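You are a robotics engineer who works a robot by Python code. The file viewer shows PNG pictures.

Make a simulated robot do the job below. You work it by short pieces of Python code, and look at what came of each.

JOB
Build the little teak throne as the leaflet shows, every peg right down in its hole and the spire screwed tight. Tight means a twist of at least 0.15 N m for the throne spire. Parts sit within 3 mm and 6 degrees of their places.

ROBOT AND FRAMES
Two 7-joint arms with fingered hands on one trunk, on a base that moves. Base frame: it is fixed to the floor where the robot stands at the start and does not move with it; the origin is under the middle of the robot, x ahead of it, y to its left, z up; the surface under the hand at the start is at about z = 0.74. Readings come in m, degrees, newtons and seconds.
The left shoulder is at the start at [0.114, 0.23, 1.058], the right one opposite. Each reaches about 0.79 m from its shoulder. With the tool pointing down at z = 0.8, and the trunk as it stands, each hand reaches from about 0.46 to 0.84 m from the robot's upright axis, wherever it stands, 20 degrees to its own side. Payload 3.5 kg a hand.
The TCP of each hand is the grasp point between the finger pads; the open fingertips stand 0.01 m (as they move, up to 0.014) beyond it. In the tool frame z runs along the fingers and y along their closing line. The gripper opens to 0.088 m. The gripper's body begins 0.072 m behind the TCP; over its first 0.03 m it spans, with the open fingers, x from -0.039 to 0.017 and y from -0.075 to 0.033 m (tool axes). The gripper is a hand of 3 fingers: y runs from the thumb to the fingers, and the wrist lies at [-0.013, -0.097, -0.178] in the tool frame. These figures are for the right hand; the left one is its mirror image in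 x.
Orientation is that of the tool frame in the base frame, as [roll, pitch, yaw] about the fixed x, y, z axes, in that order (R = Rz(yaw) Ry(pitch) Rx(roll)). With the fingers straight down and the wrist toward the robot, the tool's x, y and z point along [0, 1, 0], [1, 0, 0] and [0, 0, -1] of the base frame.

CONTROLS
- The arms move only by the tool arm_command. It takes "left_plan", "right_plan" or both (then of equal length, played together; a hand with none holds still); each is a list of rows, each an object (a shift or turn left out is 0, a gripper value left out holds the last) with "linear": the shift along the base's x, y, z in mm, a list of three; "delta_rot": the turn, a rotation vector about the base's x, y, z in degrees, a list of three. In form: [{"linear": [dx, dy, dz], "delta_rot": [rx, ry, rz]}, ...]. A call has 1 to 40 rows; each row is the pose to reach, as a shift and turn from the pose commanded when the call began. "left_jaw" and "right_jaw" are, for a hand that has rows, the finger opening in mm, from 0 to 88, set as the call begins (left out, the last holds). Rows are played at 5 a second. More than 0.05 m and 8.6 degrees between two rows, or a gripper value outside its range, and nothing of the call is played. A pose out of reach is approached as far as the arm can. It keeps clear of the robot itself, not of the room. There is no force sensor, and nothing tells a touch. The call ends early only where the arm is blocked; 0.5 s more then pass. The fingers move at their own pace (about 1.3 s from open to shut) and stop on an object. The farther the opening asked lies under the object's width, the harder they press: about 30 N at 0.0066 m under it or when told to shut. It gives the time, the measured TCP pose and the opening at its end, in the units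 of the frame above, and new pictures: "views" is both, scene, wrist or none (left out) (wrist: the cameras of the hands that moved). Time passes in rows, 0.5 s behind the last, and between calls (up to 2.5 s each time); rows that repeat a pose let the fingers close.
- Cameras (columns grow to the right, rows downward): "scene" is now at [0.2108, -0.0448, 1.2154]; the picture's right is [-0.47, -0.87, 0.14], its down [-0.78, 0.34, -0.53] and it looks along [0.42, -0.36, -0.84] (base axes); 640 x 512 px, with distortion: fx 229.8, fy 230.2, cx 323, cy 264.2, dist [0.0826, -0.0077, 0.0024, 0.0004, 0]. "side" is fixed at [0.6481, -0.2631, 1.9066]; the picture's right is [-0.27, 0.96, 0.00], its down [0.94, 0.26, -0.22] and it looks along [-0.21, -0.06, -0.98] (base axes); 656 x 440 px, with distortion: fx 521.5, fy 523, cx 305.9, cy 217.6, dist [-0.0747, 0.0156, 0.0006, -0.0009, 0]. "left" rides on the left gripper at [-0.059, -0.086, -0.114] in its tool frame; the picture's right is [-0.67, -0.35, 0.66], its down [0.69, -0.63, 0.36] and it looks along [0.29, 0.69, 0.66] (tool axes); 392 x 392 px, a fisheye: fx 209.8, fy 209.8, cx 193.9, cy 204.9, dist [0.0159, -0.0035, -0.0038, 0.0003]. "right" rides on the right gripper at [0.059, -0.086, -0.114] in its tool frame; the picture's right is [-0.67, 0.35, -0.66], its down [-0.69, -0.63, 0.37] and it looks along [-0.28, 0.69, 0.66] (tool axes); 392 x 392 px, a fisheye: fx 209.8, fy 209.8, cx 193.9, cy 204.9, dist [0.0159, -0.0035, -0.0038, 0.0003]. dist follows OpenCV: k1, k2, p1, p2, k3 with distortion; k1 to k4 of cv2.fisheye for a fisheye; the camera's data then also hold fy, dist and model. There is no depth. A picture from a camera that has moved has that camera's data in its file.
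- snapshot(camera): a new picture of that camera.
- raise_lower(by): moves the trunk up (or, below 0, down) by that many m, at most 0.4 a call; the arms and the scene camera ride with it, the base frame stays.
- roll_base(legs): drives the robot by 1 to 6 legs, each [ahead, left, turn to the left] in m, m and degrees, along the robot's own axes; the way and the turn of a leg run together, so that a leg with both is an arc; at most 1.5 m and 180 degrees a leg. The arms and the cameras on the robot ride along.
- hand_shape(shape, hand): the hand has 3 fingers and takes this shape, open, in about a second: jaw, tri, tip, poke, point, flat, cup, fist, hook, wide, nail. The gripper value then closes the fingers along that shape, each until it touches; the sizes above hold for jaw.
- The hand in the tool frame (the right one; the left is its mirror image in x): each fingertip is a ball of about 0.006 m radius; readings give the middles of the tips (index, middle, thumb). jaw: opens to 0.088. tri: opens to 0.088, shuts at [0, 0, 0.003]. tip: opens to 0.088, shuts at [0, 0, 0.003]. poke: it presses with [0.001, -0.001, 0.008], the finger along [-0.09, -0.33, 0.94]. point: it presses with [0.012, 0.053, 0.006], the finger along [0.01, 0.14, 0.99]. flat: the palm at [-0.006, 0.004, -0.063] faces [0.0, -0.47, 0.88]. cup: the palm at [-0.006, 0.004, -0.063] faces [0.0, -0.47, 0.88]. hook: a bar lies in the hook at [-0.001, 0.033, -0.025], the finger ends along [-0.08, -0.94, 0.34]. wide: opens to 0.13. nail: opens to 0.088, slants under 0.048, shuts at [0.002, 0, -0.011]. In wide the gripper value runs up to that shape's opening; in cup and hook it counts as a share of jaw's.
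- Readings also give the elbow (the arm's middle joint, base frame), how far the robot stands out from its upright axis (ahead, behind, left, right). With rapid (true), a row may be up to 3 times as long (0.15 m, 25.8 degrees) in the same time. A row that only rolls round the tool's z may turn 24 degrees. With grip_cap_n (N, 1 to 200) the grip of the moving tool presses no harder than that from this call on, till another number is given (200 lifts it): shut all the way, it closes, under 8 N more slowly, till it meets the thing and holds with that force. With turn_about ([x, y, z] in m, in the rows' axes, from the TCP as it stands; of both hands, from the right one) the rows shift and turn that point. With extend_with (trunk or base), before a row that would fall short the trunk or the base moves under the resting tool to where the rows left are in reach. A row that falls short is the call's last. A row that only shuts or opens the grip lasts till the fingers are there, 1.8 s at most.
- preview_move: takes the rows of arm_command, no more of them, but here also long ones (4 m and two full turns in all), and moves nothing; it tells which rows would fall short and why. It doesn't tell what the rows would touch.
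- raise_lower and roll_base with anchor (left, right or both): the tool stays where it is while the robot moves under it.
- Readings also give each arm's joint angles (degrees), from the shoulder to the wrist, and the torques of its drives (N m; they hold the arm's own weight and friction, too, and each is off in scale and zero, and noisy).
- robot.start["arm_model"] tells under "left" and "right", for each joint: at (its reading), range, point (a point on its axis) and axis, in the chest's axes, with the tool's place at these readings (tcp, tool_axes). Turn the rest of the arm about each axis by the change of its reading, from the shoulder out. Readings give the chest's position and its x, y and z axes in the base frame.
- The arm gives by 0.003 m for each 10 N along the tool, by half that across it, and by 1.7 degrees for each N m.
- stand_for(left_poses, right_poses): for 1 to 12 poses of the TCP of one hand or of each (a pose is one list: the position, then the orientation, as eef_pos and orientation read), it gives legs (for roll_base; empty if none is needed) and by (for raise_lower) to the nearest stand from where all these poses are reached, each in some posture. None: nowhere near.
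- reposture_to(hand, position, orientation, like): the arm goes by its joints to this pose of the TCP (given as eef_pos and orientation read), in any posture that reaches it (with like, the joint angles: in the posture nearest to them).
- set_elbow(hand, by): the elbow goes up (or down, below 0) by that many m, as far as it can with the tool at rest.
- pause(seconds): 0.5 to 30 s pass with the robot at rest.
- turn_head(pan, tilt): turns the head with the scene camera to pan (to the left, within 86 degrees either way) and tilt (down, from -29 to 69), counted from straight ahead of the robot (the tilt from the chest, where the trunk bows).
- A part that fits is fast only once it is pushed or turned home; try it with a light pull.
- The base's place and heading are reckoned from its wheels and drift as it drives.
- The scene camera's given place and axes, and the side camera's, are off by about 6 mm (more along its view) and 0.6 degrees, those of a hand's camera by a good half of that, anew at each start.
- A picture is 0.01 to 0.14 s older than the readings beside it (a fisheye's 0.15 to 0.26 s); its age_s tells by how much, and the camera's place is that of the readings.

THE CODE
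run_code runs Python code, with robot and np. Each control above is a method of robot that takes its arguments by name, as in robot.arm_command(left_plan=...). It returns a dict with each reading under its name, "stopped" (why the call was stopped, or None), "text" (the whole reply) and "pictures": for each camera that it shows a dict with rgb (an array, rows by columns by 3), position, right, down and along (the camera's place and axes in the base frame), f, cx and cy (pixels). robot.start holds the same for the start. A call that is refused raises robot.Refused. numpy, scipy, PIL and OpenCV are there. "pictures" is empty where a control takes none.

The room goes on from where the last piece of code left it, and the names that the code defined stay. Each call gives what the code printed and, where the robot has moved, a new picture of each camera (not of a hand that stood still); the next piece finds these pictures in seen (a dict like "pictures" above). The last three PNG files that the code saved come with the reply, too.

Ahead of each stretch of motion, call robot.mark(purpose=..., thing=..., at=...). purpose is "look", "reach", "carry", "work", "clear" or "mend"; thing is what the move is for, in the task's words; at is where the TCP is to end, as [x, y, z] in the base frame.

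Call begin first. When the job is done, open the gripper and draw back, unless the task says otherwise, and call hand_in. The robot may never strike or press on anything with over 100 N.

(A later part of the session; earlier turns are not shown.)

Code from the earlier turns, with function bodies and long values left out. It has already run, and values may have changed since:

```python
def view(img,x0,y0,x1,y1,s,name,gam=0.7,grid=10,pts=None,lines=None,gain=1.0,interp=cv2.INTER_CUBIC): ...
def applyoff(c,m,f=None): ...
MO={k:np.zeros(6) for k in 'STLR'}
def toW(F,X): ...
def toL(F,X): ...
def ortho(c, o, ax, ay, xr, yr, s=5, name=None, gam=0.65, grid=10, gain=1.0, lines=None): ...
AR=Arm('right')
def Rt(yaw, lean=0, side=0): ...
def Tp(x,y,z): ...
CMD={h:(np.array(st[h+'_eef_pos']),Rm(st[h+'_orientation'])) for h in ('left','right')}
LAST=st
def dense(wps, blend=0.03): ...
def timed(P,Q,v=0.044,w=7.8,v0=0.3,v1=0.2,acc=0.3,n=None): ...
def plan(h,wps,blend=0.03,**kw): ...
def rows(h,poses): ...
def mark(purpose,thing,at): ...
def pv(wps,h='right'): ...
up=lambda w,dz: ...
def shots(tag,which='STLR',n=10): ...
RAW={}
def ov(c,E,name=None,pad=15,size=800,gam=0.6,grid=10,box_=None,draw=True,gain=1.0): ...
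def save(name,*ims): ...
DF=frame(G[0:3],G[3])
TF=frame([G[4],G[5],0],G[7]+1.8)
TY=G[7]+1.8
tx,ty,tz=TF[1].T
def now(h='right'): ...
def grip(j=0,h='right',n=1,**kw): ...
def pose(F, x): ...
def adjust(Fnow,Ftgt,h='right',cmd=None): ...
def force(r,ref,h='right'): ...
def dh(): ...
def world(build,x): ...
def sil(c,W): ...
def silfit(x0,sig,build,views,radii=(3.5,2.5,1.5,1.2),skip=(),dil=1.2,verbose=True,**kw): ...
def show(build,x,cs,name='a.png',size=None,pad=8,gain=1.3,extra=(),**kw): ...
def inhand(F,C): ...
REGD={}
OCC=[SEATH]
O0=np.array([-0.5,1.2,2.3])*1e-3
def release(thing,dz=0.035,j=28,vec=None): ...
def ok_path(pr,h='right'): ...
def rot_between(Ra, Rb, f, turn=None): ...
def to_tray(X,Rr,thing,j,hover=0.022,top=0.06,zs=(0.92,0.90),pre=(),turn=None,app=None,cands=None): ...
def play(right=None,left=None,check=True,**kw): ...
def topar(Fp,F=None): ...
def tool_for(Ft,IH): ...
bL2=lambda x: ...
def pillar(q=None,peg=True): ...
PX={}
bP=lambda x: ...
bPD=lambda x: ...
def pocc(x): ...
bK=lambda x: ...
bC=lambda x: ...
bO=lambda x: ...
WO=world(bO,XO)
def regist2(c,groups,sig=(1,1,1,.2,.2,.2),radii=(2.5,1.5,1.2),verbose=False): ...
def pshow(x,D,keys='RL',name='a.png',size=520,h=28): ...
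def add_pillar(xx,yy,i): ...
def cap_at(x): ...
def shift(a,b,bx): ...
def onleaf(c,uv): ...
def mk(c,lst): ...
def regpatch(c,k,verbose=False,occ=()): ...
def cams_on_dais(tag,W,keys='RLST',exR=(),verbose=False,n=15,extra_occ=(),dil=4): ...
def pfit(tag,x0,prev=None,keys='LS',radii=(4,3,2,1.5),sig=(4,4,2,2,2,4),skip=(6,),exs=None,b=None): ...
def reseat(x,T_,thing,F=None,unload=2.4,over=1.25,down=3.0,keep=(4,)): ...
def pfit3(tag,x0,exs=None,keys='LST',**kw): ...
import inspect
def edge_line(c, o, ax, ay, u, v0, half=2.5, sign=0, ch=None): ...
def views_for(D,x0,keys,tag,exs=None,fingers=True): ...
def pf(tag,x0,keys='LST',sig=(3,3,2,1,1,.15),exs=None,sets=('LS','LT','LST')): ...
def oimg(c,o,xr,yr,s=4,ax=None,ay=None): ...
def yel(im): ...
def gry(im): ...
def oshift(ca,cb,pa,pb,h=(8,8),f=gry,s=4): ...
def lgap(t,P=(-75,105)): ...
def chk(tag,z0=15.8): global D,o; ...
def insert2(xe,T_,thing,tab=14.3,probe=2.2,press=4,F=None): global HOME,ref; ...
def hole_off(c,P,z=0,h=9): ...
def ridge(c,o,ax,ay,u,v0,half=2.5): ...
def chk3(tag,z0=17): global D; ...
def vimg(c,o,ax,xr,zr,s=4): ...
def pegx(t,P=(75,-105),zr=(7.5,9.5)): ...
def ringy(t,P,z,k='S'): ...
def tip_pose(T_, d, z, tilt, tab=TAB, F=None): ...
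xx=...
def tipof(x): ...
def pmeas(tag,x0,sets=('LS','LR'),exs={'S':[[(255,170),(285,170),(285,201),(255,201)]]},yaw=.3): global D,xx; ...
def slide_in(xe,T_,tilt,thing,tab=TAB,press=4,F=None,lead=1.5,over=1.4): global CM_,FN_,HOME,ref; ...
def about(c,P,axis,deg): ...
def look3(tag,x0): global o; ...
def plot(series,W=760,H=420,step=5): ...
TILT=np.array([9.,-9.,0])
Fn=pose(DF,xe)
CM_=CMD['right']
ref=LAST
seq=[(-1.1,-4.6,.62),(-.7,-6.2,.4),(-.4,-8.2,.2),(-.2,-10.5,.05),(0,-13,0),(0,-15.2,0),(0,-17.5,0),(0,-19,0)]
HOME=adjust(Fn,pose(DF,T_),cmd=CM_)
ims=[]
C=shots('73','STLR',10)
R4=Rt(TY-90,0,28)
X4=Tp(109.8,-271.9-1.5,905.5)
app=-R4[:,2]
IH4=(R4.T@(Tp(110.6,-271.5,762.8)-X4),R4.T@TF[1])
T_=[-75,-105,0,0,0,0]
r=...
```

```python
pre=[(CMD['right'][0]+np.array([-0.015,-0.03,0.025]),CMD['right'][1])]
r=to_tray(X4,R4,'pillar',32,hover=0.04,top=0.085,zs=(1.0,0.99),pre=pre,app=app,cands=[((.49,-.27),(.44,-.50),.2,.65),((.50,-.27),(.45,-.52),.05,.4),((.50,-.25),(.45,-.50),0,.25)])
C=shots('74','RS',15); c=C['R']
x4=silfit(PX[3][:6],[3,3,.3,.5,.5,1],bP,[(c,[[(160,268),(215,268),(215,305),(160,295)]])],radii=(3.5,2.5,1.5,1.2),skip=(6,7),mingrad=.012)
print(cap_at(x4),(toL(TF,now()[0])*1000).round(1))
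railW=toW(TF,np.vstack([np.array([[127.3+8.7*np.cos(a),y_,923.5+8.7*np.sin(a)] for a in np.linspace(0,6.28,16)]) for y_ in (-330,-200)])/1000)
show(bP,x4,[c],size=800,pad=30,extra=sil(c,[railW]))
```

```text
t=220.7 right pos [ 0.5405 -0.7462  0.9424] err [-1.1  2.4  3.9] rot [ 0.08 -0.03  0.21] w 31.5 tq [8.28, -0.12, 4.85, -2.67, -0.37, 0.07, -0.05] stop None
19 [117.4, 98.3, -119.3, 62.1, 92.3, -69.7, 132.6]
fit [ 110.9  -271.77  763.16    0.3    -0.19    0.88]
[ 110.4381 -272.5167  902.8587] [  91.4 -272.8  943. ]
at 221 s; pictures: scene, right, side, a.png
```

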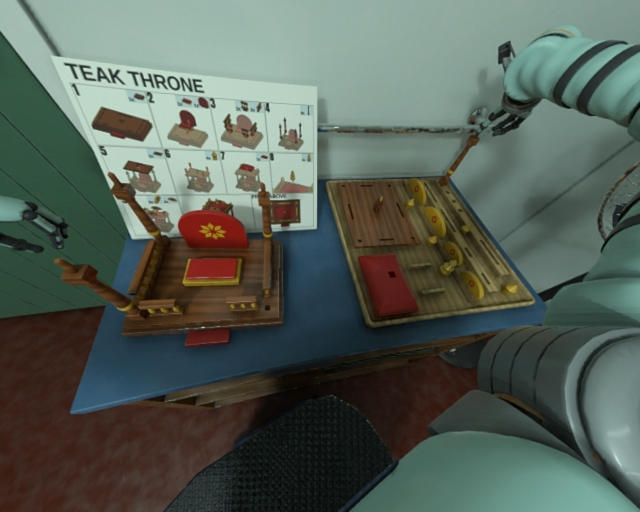

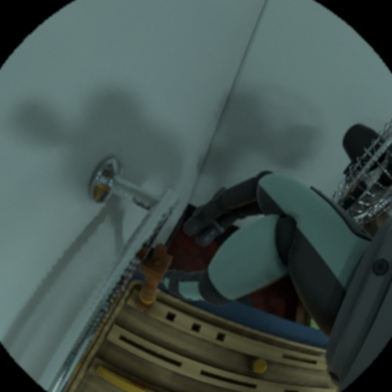

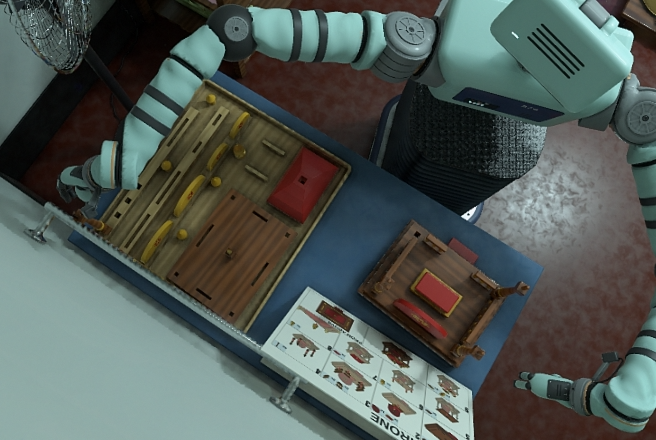

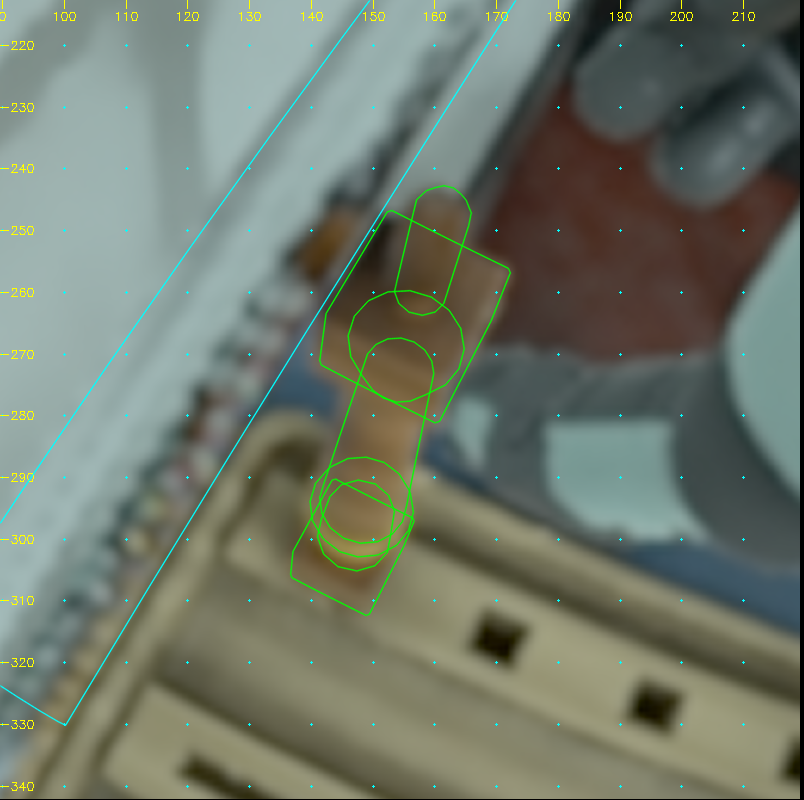

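```python
ih=inhand((toW(pose(TF,x4),[0,0,.1397]),np.eye(3)),C)[0]; print(ih*1000)
c0=CMD['right']; w=(c0[0]+c0[1]@(ih-np.array([-.0008,-.001,.003])),c0[1]); mark('reach','pillar',w[0]+O0); r0=LAST
r=play(right=plan('right',[w],v=.012,v1=.12)); print(force(r,r0),(toL(TF,now()[0])*1000).round(1))
C=shots('75','RS',15); c=C['R']
x4b=silfit(x4,[3,3,.3,.3,.3,1],bP,[(c,[[(160,270),(215,270),(215,305),(160,295)],[(183,205),(225,205),(225,245),(195,245),(183,235)]])],radii=(3.5,2.5,1.5,1.2),skip=(6,7),mingrad=.012)
print(np.array(inhand((toW(pose(TF,x4b),[0,0,.1397]),np.eye(3)),C)[0])*1000, LAST['right_fingertips'])
show(bP,x4b,[c],size=800,pad=30,extra=sil(c,[railW]))
```

```text
[-2.0465 -0.1962 44.3411]
t=222.7 right pos [ 0.5594 -0.7527  0.9037] err [0.6 2.2 2.3] rot [0.03 0.1  0.16] w 31.5 tq [8.56, 2.3, 3.91, -3.28, -0.38, 0.14, -0.04] stop None
[-3.63 -1.72  0.18  0.25 -0.55  0.52] [ 109.4 -273.5  903.5]
fit [ 111.79 -270.59  763.18    0.18   -0.54    0.49]
[ 0.7178 -2.4965  1.07  ] [[0.0051, 0.0219, 0.0025], [-0.0098, 0.022, 0.0026], [0.0, -0.0237, 0.0034]]
at 223 s; pictures: scene, right, side, a.png
```

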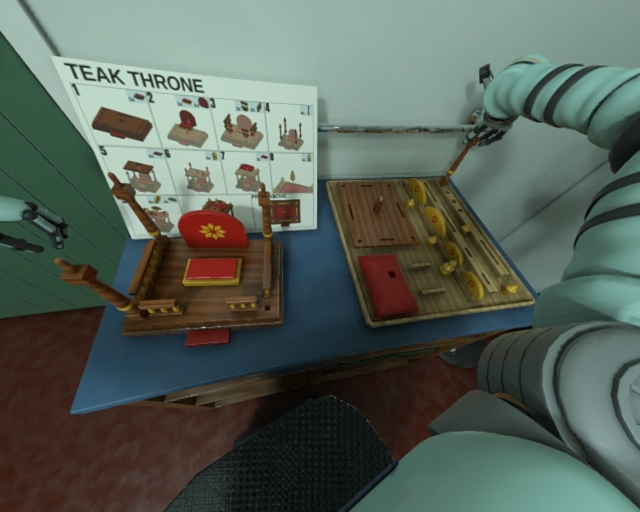

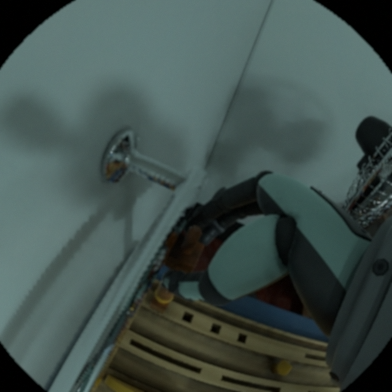

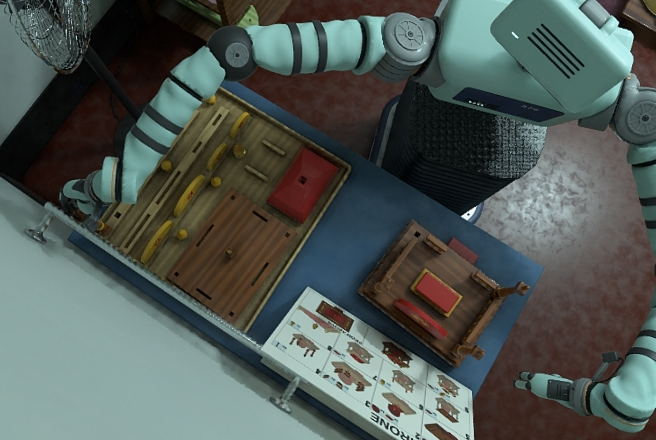

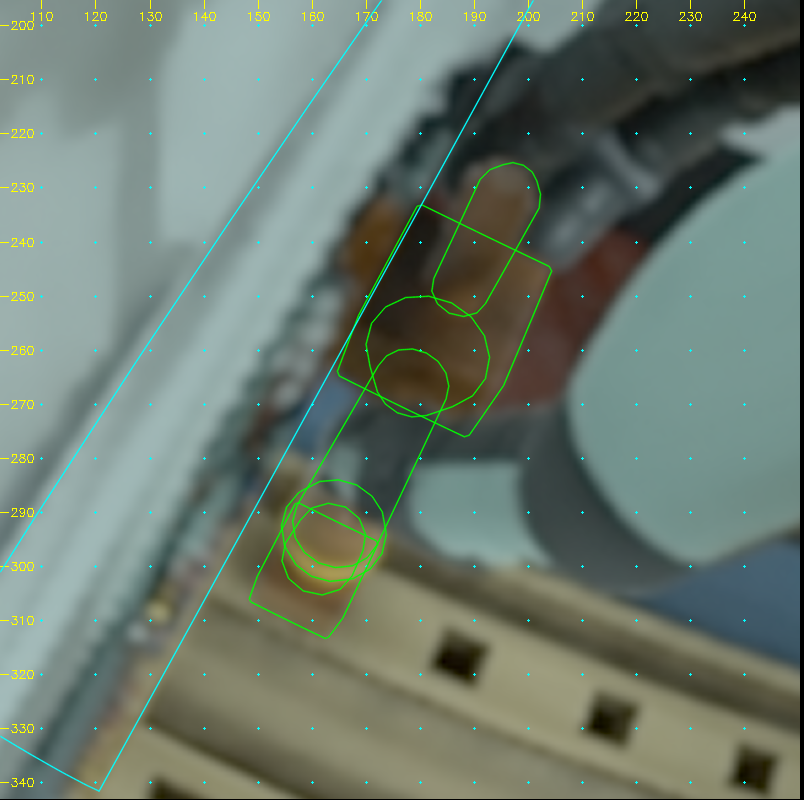

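```python
c0=CMD['right']; w=(c0[0]+c0[1]@np.array([.0019,-.0015,-.0012]),c0[1]); mark('reach','pillar',w[0]+O0); r0=LAST; r=play(right=[w]); print(force(r,r0))
grip(0,grip_cap_n=20)
C=shots('76','R',15); c=C['R']
x4c=silfit(x4b,[3,3,.3,.5,.5,1],bP,[(c,[[(163,260),(215,260),(215,305),(163,290)],[(180,205),(225,205),(225,250),(195,245),(180,235)]])],radii=(3.5,2.5,1.5,1.2),skip=(6,7),mingrad=.012)
IH=inhand(pose(TF,x4c),C); print(np.array(inhand((toW(pose(TF,x4c),[0,0,.1397]),np.eye(3)),C)[0])*1000)
show(bP,x4c,[c],size=700,pad=20)
```

```text
t=223.3 right pos [ 0.5595 -0.7538  0.9067] err [-0.8  0.   3.3] rot [ 0.08 -0.03  0.11] w 31.5 tq [8.5, 1.65, 4.11, -3.19, -0.35, 0.05, -0.04] stop None
[ 0.85  0.54  0.15 -0.02  0.2  -0.19]
t=224.6 right pos [ 0.5595 -0.7538  0.9065] err [-0.8  0.   3.1] rot [0.03 0.1  0.06] w 15.5 tq [8.79, 1.63, 3.9, -2.98, -0.44, 0.18, 0.03] stop None
tips [[4.9, 12.4, 2.6], [-9.5, 12.3, 2.5], [0.4, -15.0, 2.1]]
fit [ 112.6  -270.85  763.22    0.09   -0.88   -0.08]
[-1.2717 -2.2176  0.7382]
at 225 s; pictures: scene, right, side, a.png
```

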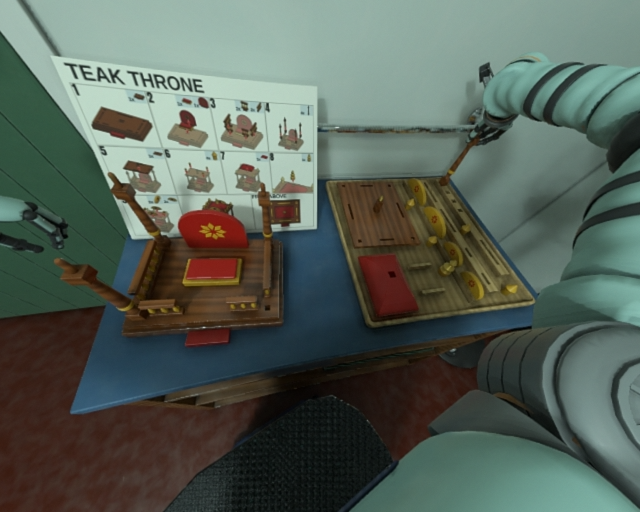

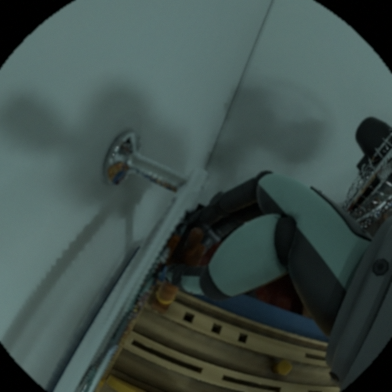

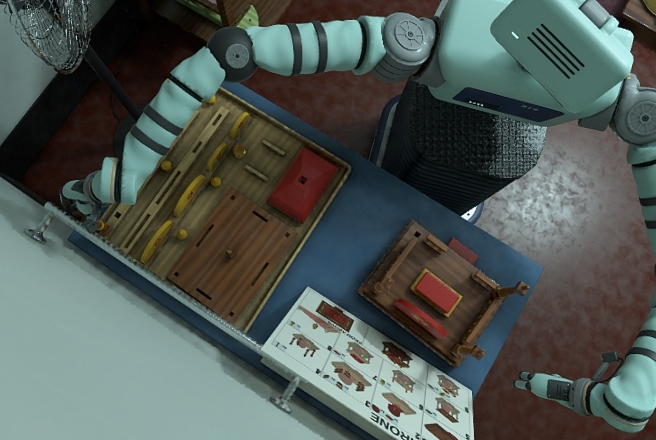

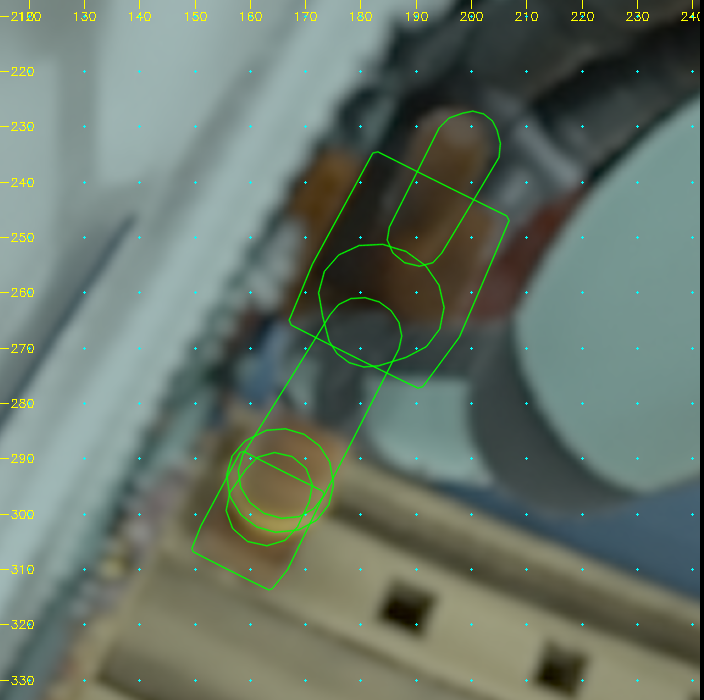

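```python
for w_ in OCC: q=toL(DF,w_)*1000; print(q.min(0).round(1),q.max(0).round(1))
T_=[-75,-105,0,0,0,0]; TILT=np.array([9.,-9.,0])
tgt=tool_for(tip_pose([-75,-105,0,0,0,180],(0,0),8,TILT),IH); tgt=(tgt[0]-O0,tgt[1])
c0=CMD['right']; P4=Tp(111,-271.3,760)
p0=[up(about(c0,P4,ty,-a),z/1000) for z,a in ((2,2),(5.5,3),(10,4.5),(15,6.5),(22,8))]
w1=(p0[-1][0]+np.array([0,0,.065])-tx*.022,p0[-1][1])
def build(m1,m2,f1,f2):
    mids=[(np.r_[m1,0.997],rot_between(w1[1],tgt[1],f1,174.6)),(np.r_[m2,1.0],rot_between(w1[1],tgt[1],f2,174.6))]
    return p0+timed(*dense([p0[-1],w1]+mids+[up(tgt,.058),tgt],[.04,.1,.1,.025]),v0=.7,v1=.06)
for cand in [((.46,-.50),(.44,-.26),.35,.78),((.46,-.50),(.46,-.26),.45,.85),((.48,-.52),(.47,-.27),.3,.7)]:
    pr=build(*cand); ok,t=ok_path(pr); print(len(pr),ok,t[:200])
    if ok: break
```

```text
[-23. -50.   0.] [33. 50. 22.]
[ 70. -60.   0.] [ 80.  60. 105.]
[-80.5  39.    0. ] [-69.5  89.   46. ]
[-80.5 -89.    0. ] [-69.5 -39.   46. ]
[-55.   99.5   0. ] [ 55.  110.5  46. ]
[ -55.  -110.5    0. ] [ 55.  -99.5  46. ]
[64.5 94.5 -0.5] [ 85.5 115.5 172.5]
[-85.5  94.5  -0.5] [-64.5 115.5 172.5]
[  64.5 -115.5   -0.5] [ 85.5 -94.5 172.5]
34 True every row is in reach
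at 225 s; pictures: scene, side
```

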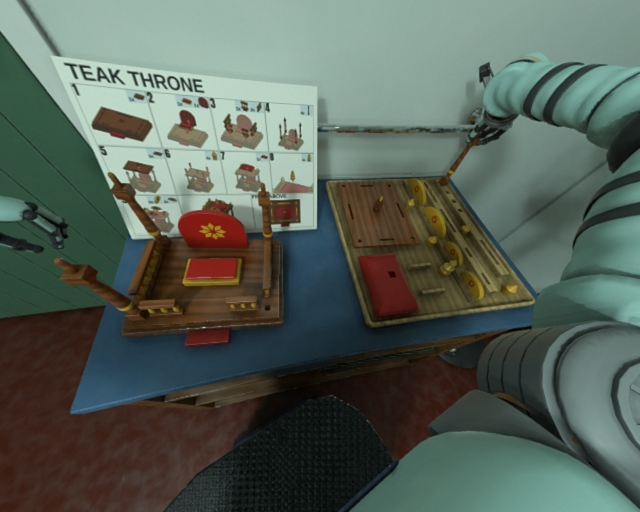

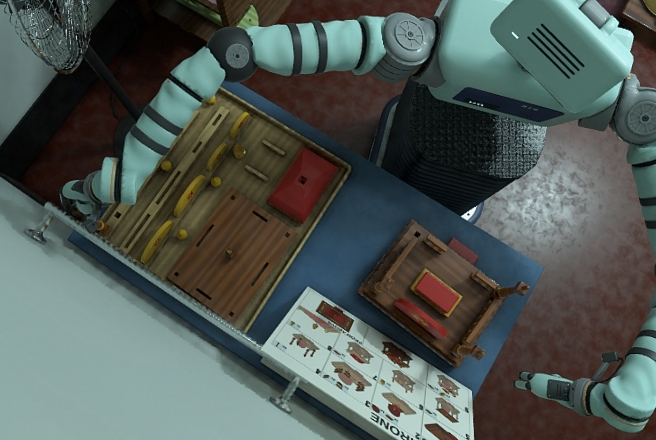

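```python
ft=np.array([p+R_@(IH[0]+IH[1]@[0,0,-.0145]) for p,R_ in pr]); print(np.c_[toL(TF,ft)*1000,toL(DF,ft)*1000][::2].round(0).astype(int).tolist())
mark('carry','pillar',tgt[0]+O0); r=play(right=pr); print(r['right_joint angles'],r['right_fingertips'])
x0=topar(tip_pose(T_,(0,0),8,TILT),DF)
D=cams_on_dais('77',pocc(x0),keys='RLST',dil=4,n=20,verbose=True)
show(bPD,x0,[D[k] for k in 'RL'],name='a.png',size=750,extra=dh()[:4])
show(bPD,x0,[D[k] for k in 'ST'],name='b.png',size=750,extra=dh()[:4])
```

```text
[[113, -271, 750, 348, -658, -30], [114, -271, 758, 349, -658, -22], [115, -271, 770, 350, -658, -10], [96, -268, 821, 330, -656, 40], [56, -216, 837, 286, -608, 56], [20, -163, 838, 245, -559, 58], [-14, -112, 840, 206, -511, 59], [-43, -64, 841, 174, -466, 61], [-65, -19, 842, 147, -423, 62], [-83, 26, 843, 125, -380, 63], [-99, 71, 844, 105, -337, 64], [-117, 116, 845, 83, -293, 64], [-141, 166, 845, 54, -246, 65], [-177, 221, 845, 13, -194, 65], [-225, 281, 845, -40, -140, 64], [-256, 318, 823, -74, -106, 43], [-256, 318, 791, -74, -106, 11]]
t=231.9 right pos [ 0.3546 -0.0883  0.9423] err [-2.7  1.6  4.3] rot [ 0.27  0.09 -0.23] w 13.4 tq [7.4, -1.04, 4.62, -1.71, 0.03, 0.43, -0.03] stop None
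[137.5, 88.8, -116.1, 140.3, 144.6, -29.2, -9.8] [[0.0014, 0.0124, 0.0026], [-0.0098, 0.0113, 0.0039], [-0.0006, -0.0144, 0.0024]]
fit [ 0.66  0.25 -0.36  0.05 -0.07 -0.06] 
 sd [0.75 0.76 0.76 0.14 0.13 0.15] [(33, 0.32), (110, 0.15)]
L 10 [ 0.45  1.56  1.26 -0.02  0.07 -0.02] 0.07
S 11 [-0.57 -0.42  0.53  0.04 -0.01  0.07] 0.03
at 232 s; pictures: scene, right, side, a.png, b.png
```

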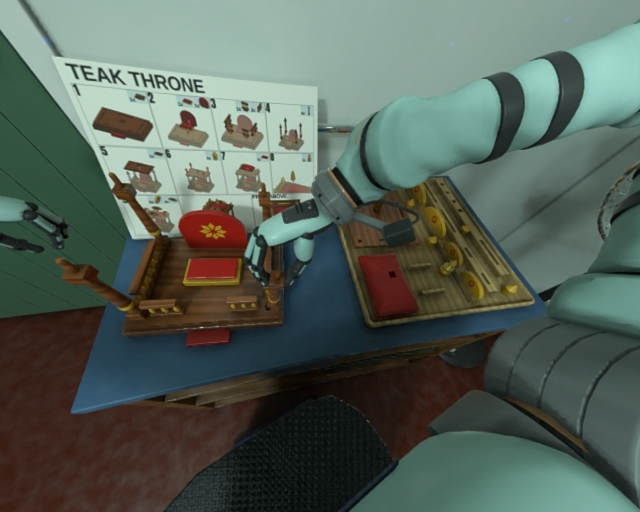

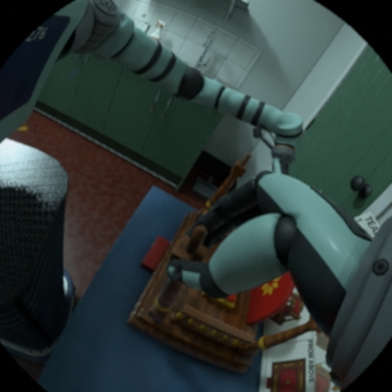

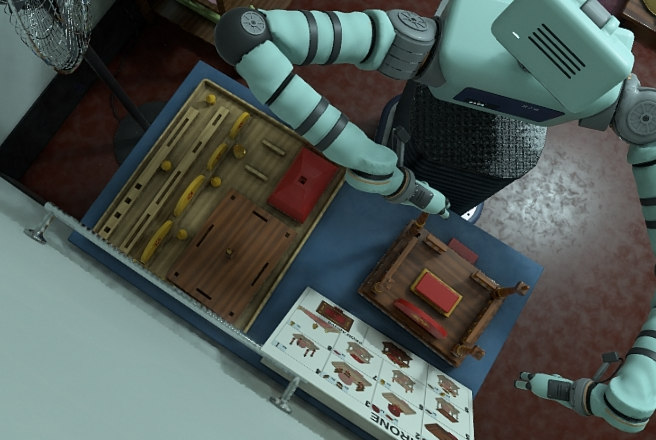

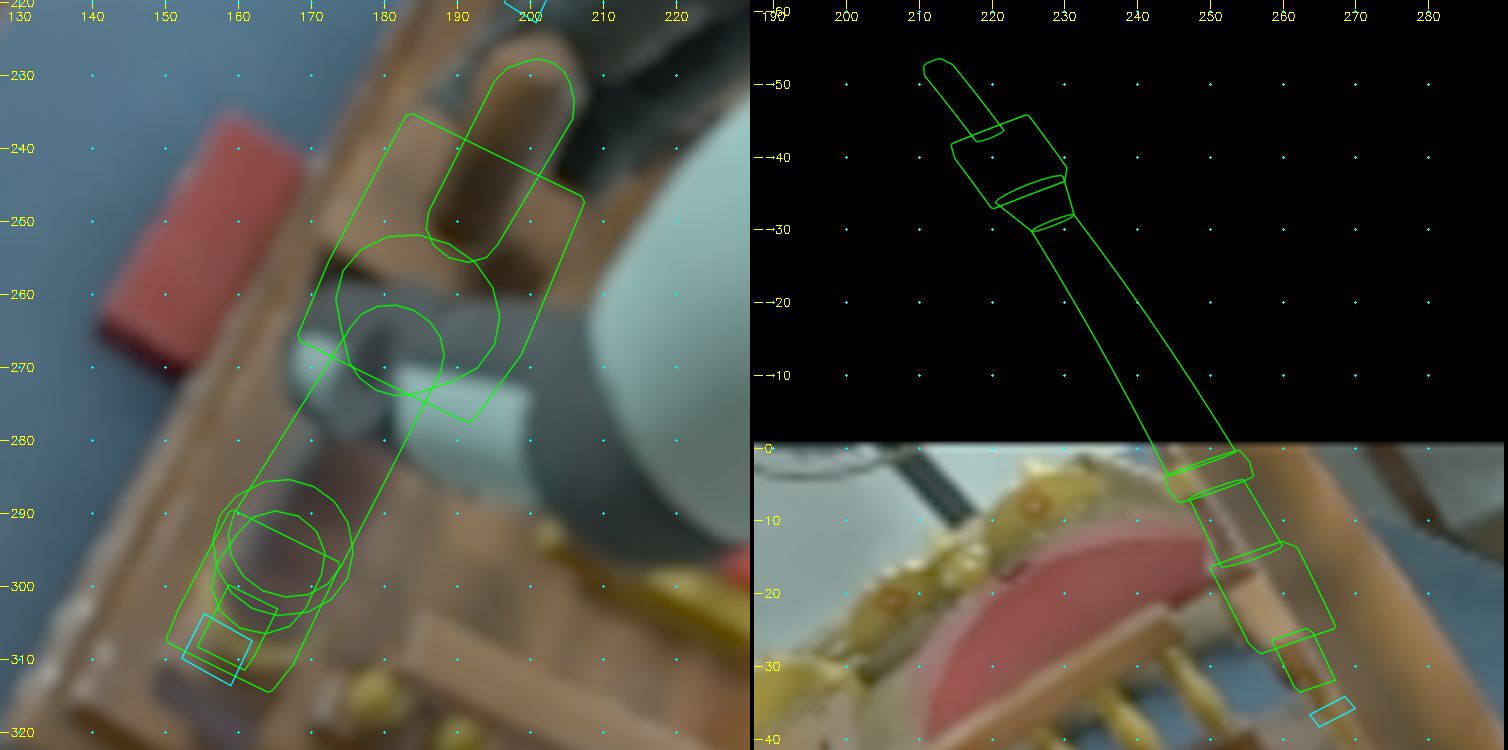

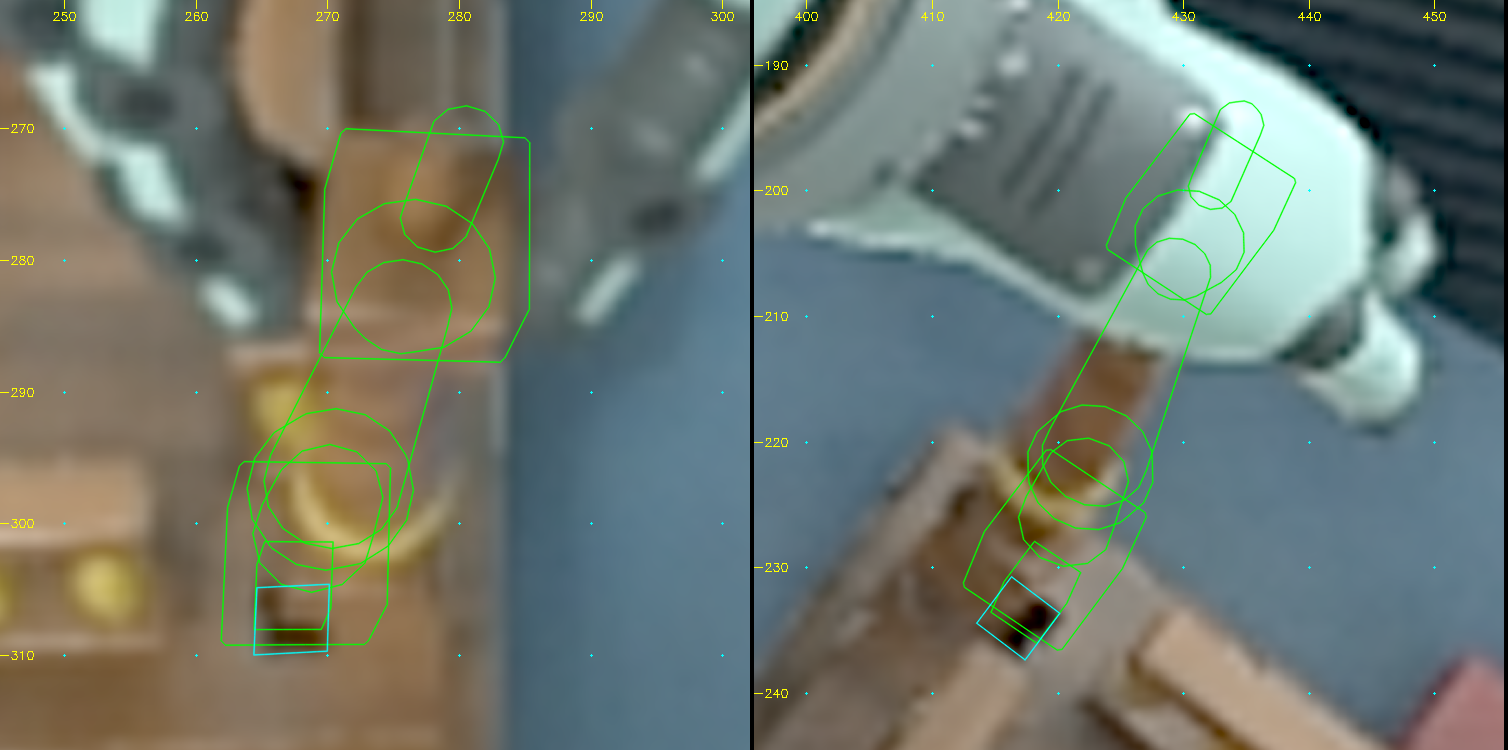

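```python
EX4={'R':[[(160,257),(215,257),(215,300),(178,285),(165,280)]],'T':[[(395,170),(460,170),(460,222),(432,214),(418,210),(395,205)]],'S':[[(240,255),(268.5,255),(268.5,287),(240,287)],[(285.5,255),(305,255),(305,288),(285.5,288)]]}
def pm4(tag,x0,sets=('RS','RT','RST'),yaw=2,exs=None,sig=(4,4,2,2,2),radii=(3,2.5,1.5,1.2)):
    global D,xx
    D=cams_on_dais(tag,pocc(x0),keys='RLST',dil=4,n=25); out={}
    for keys in sets:
        vs=[(D[k],list((exs or EX4)[k])) for k in keys]
        print(keys,end=' '); xx=silfit(x0,list(sig)+[yaw],bPD,vs,radii=radii,mingrad=.012,skip=(6,)); out[keys]=xx
        print('   tip',tipof(xx)-np.r_[T_[:2],0],'cap in hand',(inhand((toW(pose(DF,xx),[0,0,.1397]),np.eye(3)),{'R':type('o',(),{'nom':D['R']})})[0]*1000).round(1))
    return out
x0=topar(tip_pose(T_,(-1,-10),9,[5,-9,0]),DF)
o=pm4('77',x0)
show(bPD,xx,[D[k] for k in 'RST'],name='a.png',size=520,extra=dh()[:4],gain=1.8)
c=D['R']; P=pose(DF,xx); Pc=toW(P,[0,0,.1483]); Pb=toW(P,[0,0,.023]); Rp=P[1]
save('b.png',ortho(c,Pc,Rp[:,0],Rp[:,1],(-18,18),(-18,18),s=13,grid=4,gain=2,gam=.8),ortho(D['S'],Pc,Rp[:,0],Rp[:,1],(-18,18),(-18,18),s=13,grid=4,gain=2.4,gam=.8),ortho(c,Pb,Rp[:,0],Rp[:,1],(-22,22),(-26,18),s=11,grid=4,gain=3,gam=.9))
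```

```text
RS fit [ -75.5  -115.95   20.42    5.1    -9.7    -3.63]
   tip [ 1.98 -9.75  6.18] cap in hand [-4.6 -8.8 -1.8]
RT fit [ -76.21 -116.     22.8     5.89   -9.54   -2.73]
   tip [ 1.23 -9.58  8.58] cap in hand [ -3.5 -10.6  -4.2]
RST fit [ -75.46 -116.46   20.37    4.92   -9.7    -3.79]
   tip [  2.02 -10.31   6.13] cap in hand [-4.6 -8.8 -1.8]
at 232 s; pictures: a.png, b.png
```

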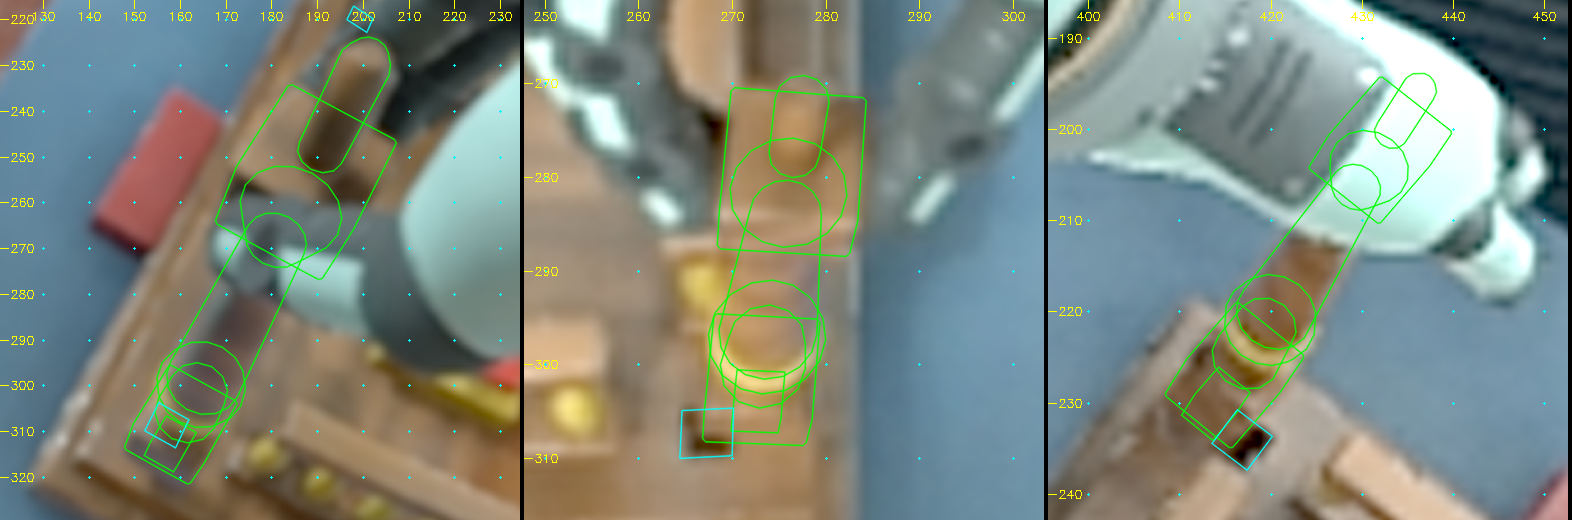

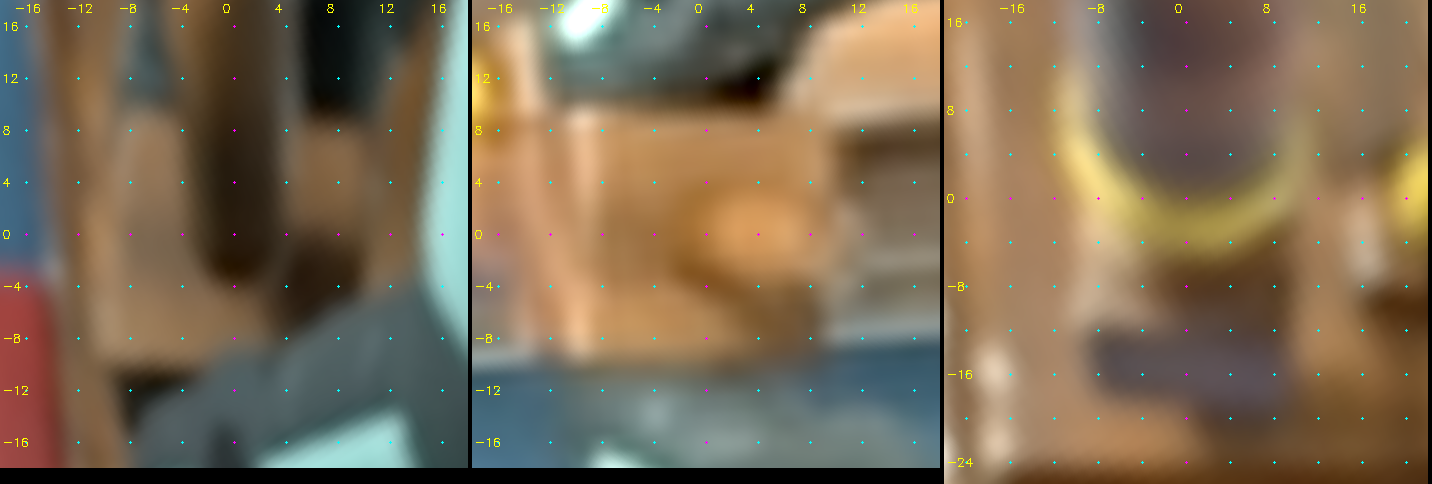

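```python
c=D['L']; c0_=REGD['L72'][1]
save('a.png',view(c0_.img,232,0,282,45,14,None,gain=1.5),view(c.img,232,0,282,45,14,None,gain=1.5))
save('b.png',ov(c,sil(c,world(bPD,o['RT']))+[(e,(0,255,255)) for e in dh()[:4]],box_=(232,0,282,50),size=700,gain=1.5),ov(c,sil(c,world(bPD,topar(tip_pose(T_,(2.3,2.3),1.5,TILT),DF)))+[(e,(0,255,255)) for e in dh()[:4]],box_=(232,0,282,50),size=700,gain=1.5))
print(toL(DF,D['R'].p)*1000,toL(DF,D['S'].p)*1000,toL(DF,D['T'].p)*1000,now()[0])
```

```text
[-122.1553 -224.0842  270.5813] [-252.0923 -138.4988  439.8558] [ 237.8872 -173.1472 1123.8608] [ 0.3547 -0.0895  0.9416]
at 232 s; pictures: a.png, b.png
```

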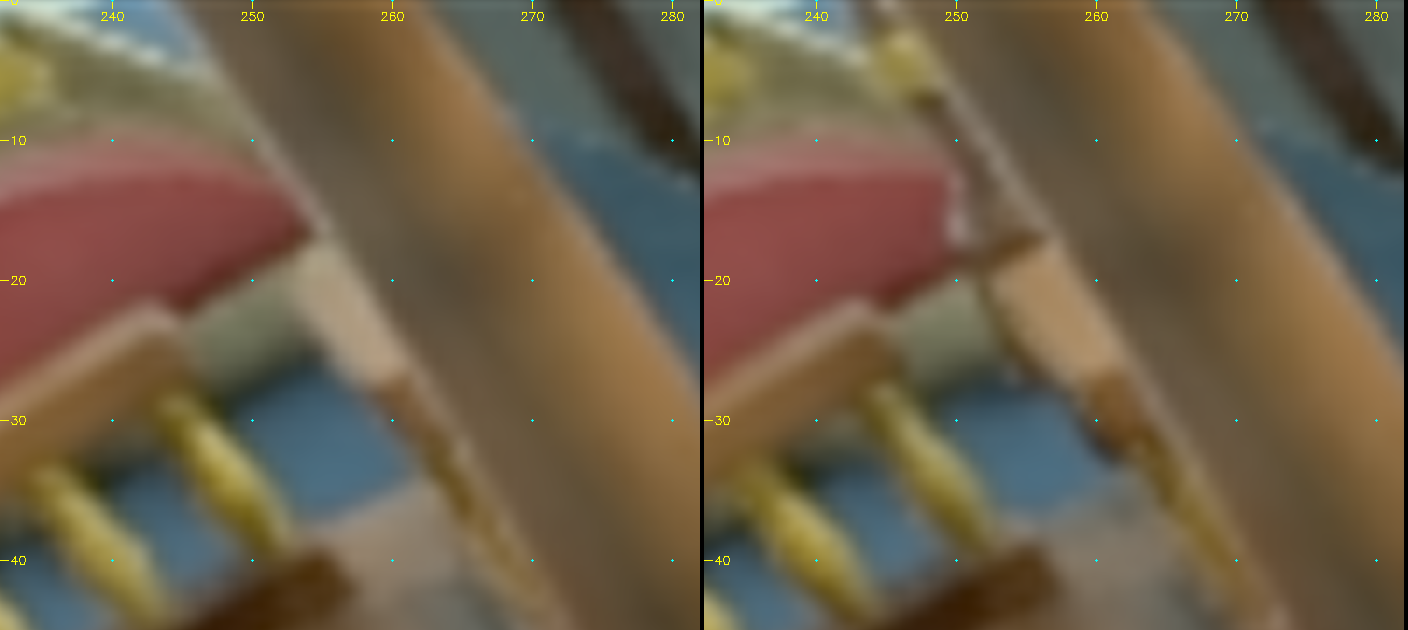

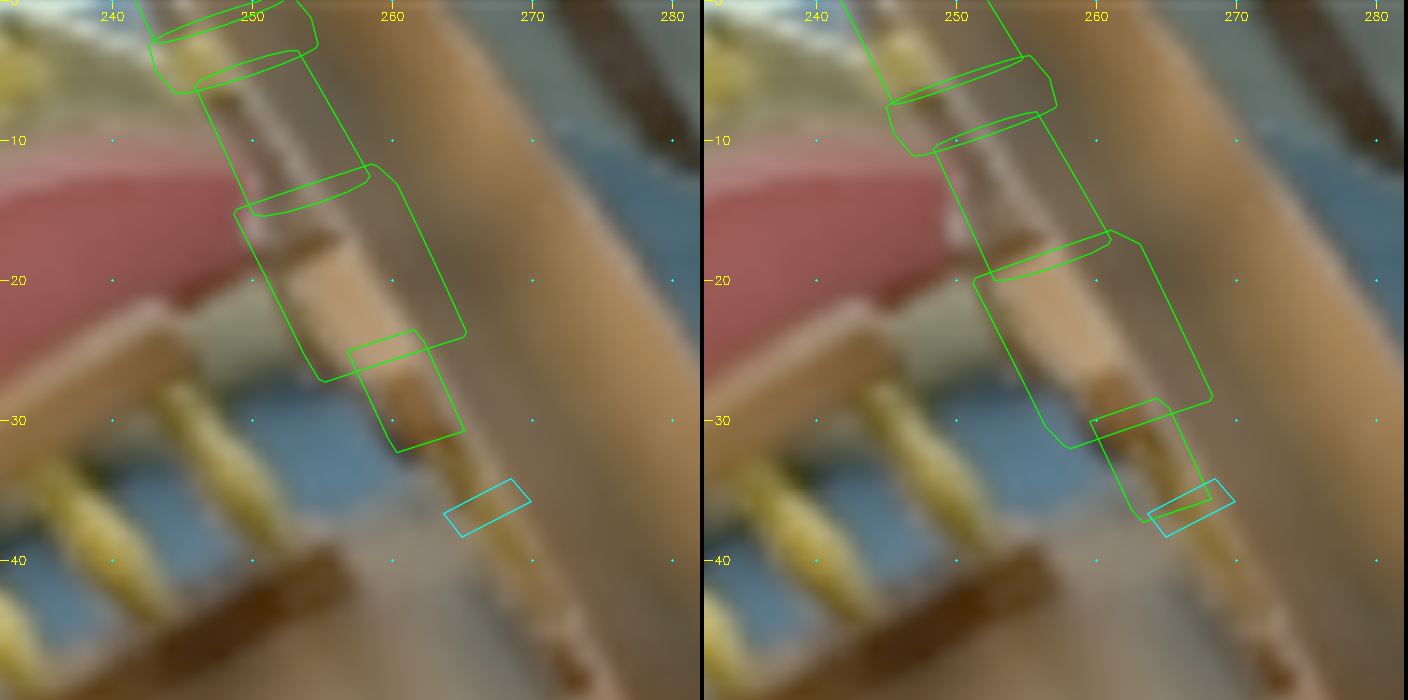

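```python
EX4['L']=[[(245,-5),(243.5,-5),(247.5,1),(255.5,15.5),(251.5,18),(253,23),(258,28),(261.5,31),(264,36),(270,45),(300,45),(300,-80),(200,-80),(200,0.8),(245,0.8)]]
def pm4(tag,x0,sets=('RSL','RTL','RSTL'),yaw=2,exs=None,sig=(4,4,3,2,2),radii=(2.5,1.5,1.2)):
    global D,xx
    D=cams_on_dais(tag,pocc(x0),keys='RLST',dil=4,n=25); out={}
    for keys in sets:
        vs=[(D[k],list((exs or EX4)[k])) for k in keys]
        print(keys,end=' '); xx=silfit(x0,list(sig)+[yaw],bPD,vs,radii=radii,mingrad=.012,skip=(6,)); out[keys]=xx
        print('   tip',tipof(xx)-np.r_[T_[:2],0])
    return out
o=pm4('77',topar(tip_pose(T_,(1.5,-10),8,[5.3,-9.6,-3]),DF))
c=D['L']
save('b.png',ov(c,sil(c,world(bPD,xx))+[(e,(0,255,255)) for e in sil(c,[OCC[5]])+sil(c,WO[:1])],box_=(222,0,282,60),size=800,gain=1.5))
c=D['R']; P=pose(DF,xx); Pc=toW(P,[0,0,.1483]); Pb=toW(P,[0,0,.023]); Rp=P[1]
print('R cap -y',edge_line(c,Pc,Rp[:,0],Rp[:,1],(-8,-2),-9.8,sign=1),'R base top',edge_line(c,Pb,Rp[:,0],Rp[:,1],(-7,-1),-11,sign=1),'R base bottom',edge_line(c,P[0],Rp[:,0],Rp[:,1],(-7,1),-10,sign=-1))
c=D['S']; print('S cap +y',edge_line(c,Pc,Rp[:,0],Rp[:,1],(-7,5),9.5,sign=-1),'S cap -y',edge_line(c,Pc,Rp[:,0],Rp[:,1],(-7,4),-9.8,sign=1),'S ridge',ridge(c,Pc,Rp[:,1],-Rp[:,0],(-7,7),9.5))
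```

```text
RSL fit [ -75.36 -116.07   20.45    5.15   -9.67   -4.66]
   tip [ 2.12 -9.87  6.21]
RTL fit [ -75.7  -115.91   21.73    5.66   -9.55   -4.44]
   tip [ 1.76 -9.58  7.5 ]
RSTL fit [ -75.35 -116.48   20.32    4.95   -9.7    -4.36]
   tip [  2.13 -10.33   6.08]
R cap -y (np.float64(-9.82), np.float64(5.7), np.float64(0.15)) R base top (np.float64(-12.56), np.float64(-7.8), np.float64(0.03)) R base bottom (np.float64(-10.5), np.float64(15.0), np.float64(1.12))
S cap +y (np.float64(9.54), np.float64(3.4), np.float64(0.25)) S cap -y (np.float64(-9.27), np.float64(1.9), np.float64(0.09)) S ridge (np.float64(10.15), np.float64(-5.0), np.float64(0.88))
at 232 s; pictures: b.png
```

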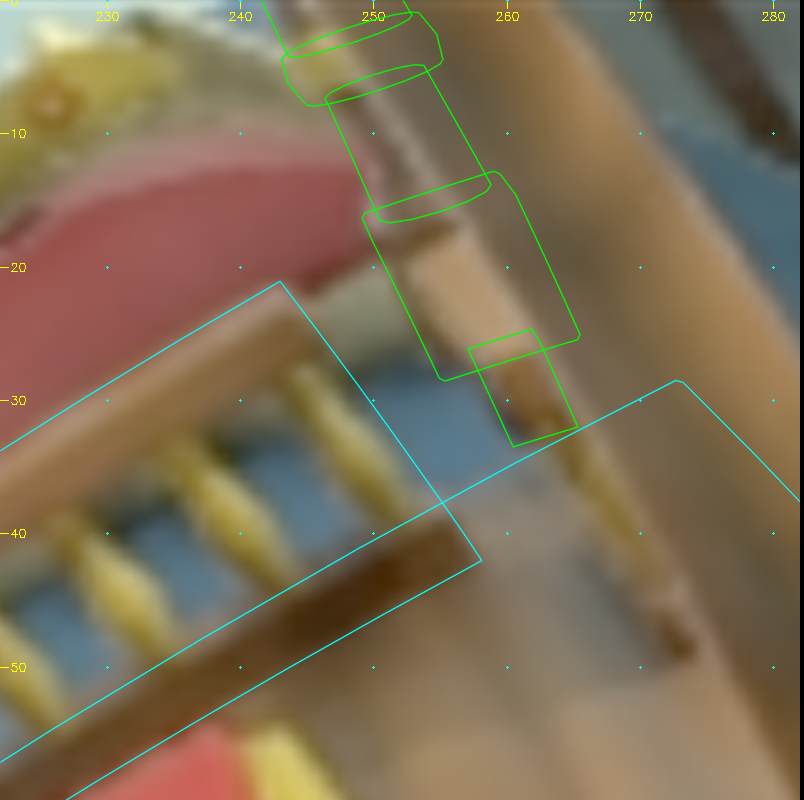

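```python
Fn=tip_pose(T_,(2.0,-9.9),7.5,[5.2,-9.65,-4.0]); t0=np.array([5.2,-9.65,-4.0])
seq=[adjust(Fn,tip_pose(T_,(2+.3*f,-9.9+12.2*f),z,t0*(1-f)+TILT*f)) for f,z in ((.2,7.3),(.6,6.5),(.93,5),(1,3.6),(1,2.6))]
mark('carry','pillar',seq[-1][0]+O0); r0=LAST; r=play(right=seq); print(force(r,r0),now()[0],r['right_fingertips'])
EX4['S']=[[(240,255),(269.5,255),(269.5,287),(240,287)],[(286.5,255),(305,255),(305,288),(286.5,288)]]
def look4(tag,x0):
    global o
    o=pm4(tag,x0)
    show(bPD,xx,[D[k] for k in 'RST'],name='a.png',size=520,extra=dh()[:4],gain=1.8)
    c=D['R']; P=pose(DF,xx); Pc=toW(P,[0,0,.1483]); Pb=toW(P,[0,0,.023]); Rp=P[1]
    save('b.png',ov(D['L'],sil(D['L'],world(bPD,xx))+[(e,(0,255,255)) for e in dh()[:4]],box_=(238,2,278,42),size=480,gain=1.5),ortho(D['S'],Pc,Rp[:,0],Rp[:,1],(-18,18),(-18,18),s=13,grid=4,gain=2.4,gam=.8),ortho(c,Pb,Rp[:,0],Rp[:,1],(-22,22),(-26,18),s=11,grid=4,gain=3,gam=.9))
look4('78',topar(tip_pose(T_,(2.3,2.3),2.6,TILT),DF))
```

```text
t=233.9 right pos [ 0.3612 -0.0894  0.9358] err [1.1 0.3 3.6] rot [-0.05 -0.14 -0.18] w 13.2 tq [7.94, 0.43, 4.85, -1.46, 0.12, 0.36, 0.04] stop None
[-2.61 -4.74  3.44  0.18 -0.25 -0.34] [ 0.36   -0.0884  0.9347] [[0.0014, 0.0124, 0.0026], [-0.0093, 0.0131, 0.003], [-0.002, -0.0138, 0.0015]]
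RSL fit [ -73.49 -107.63   17.1     8.04   -9.5     0.62]
   tip [ 3.88 -0.6   2.94]
RTL fit [ -73.4  -104.21   17.89    9.43   -9.48    0.9 ]
   tip [3.96 3.17 3.78]
RSTL fit [ -73.38 -105.93   16.78    8.47   -9.52    0.61]
   tip [4.   1.21 2.64]
at 234 s; pictures: scene, right, side, a.png, b.png
```

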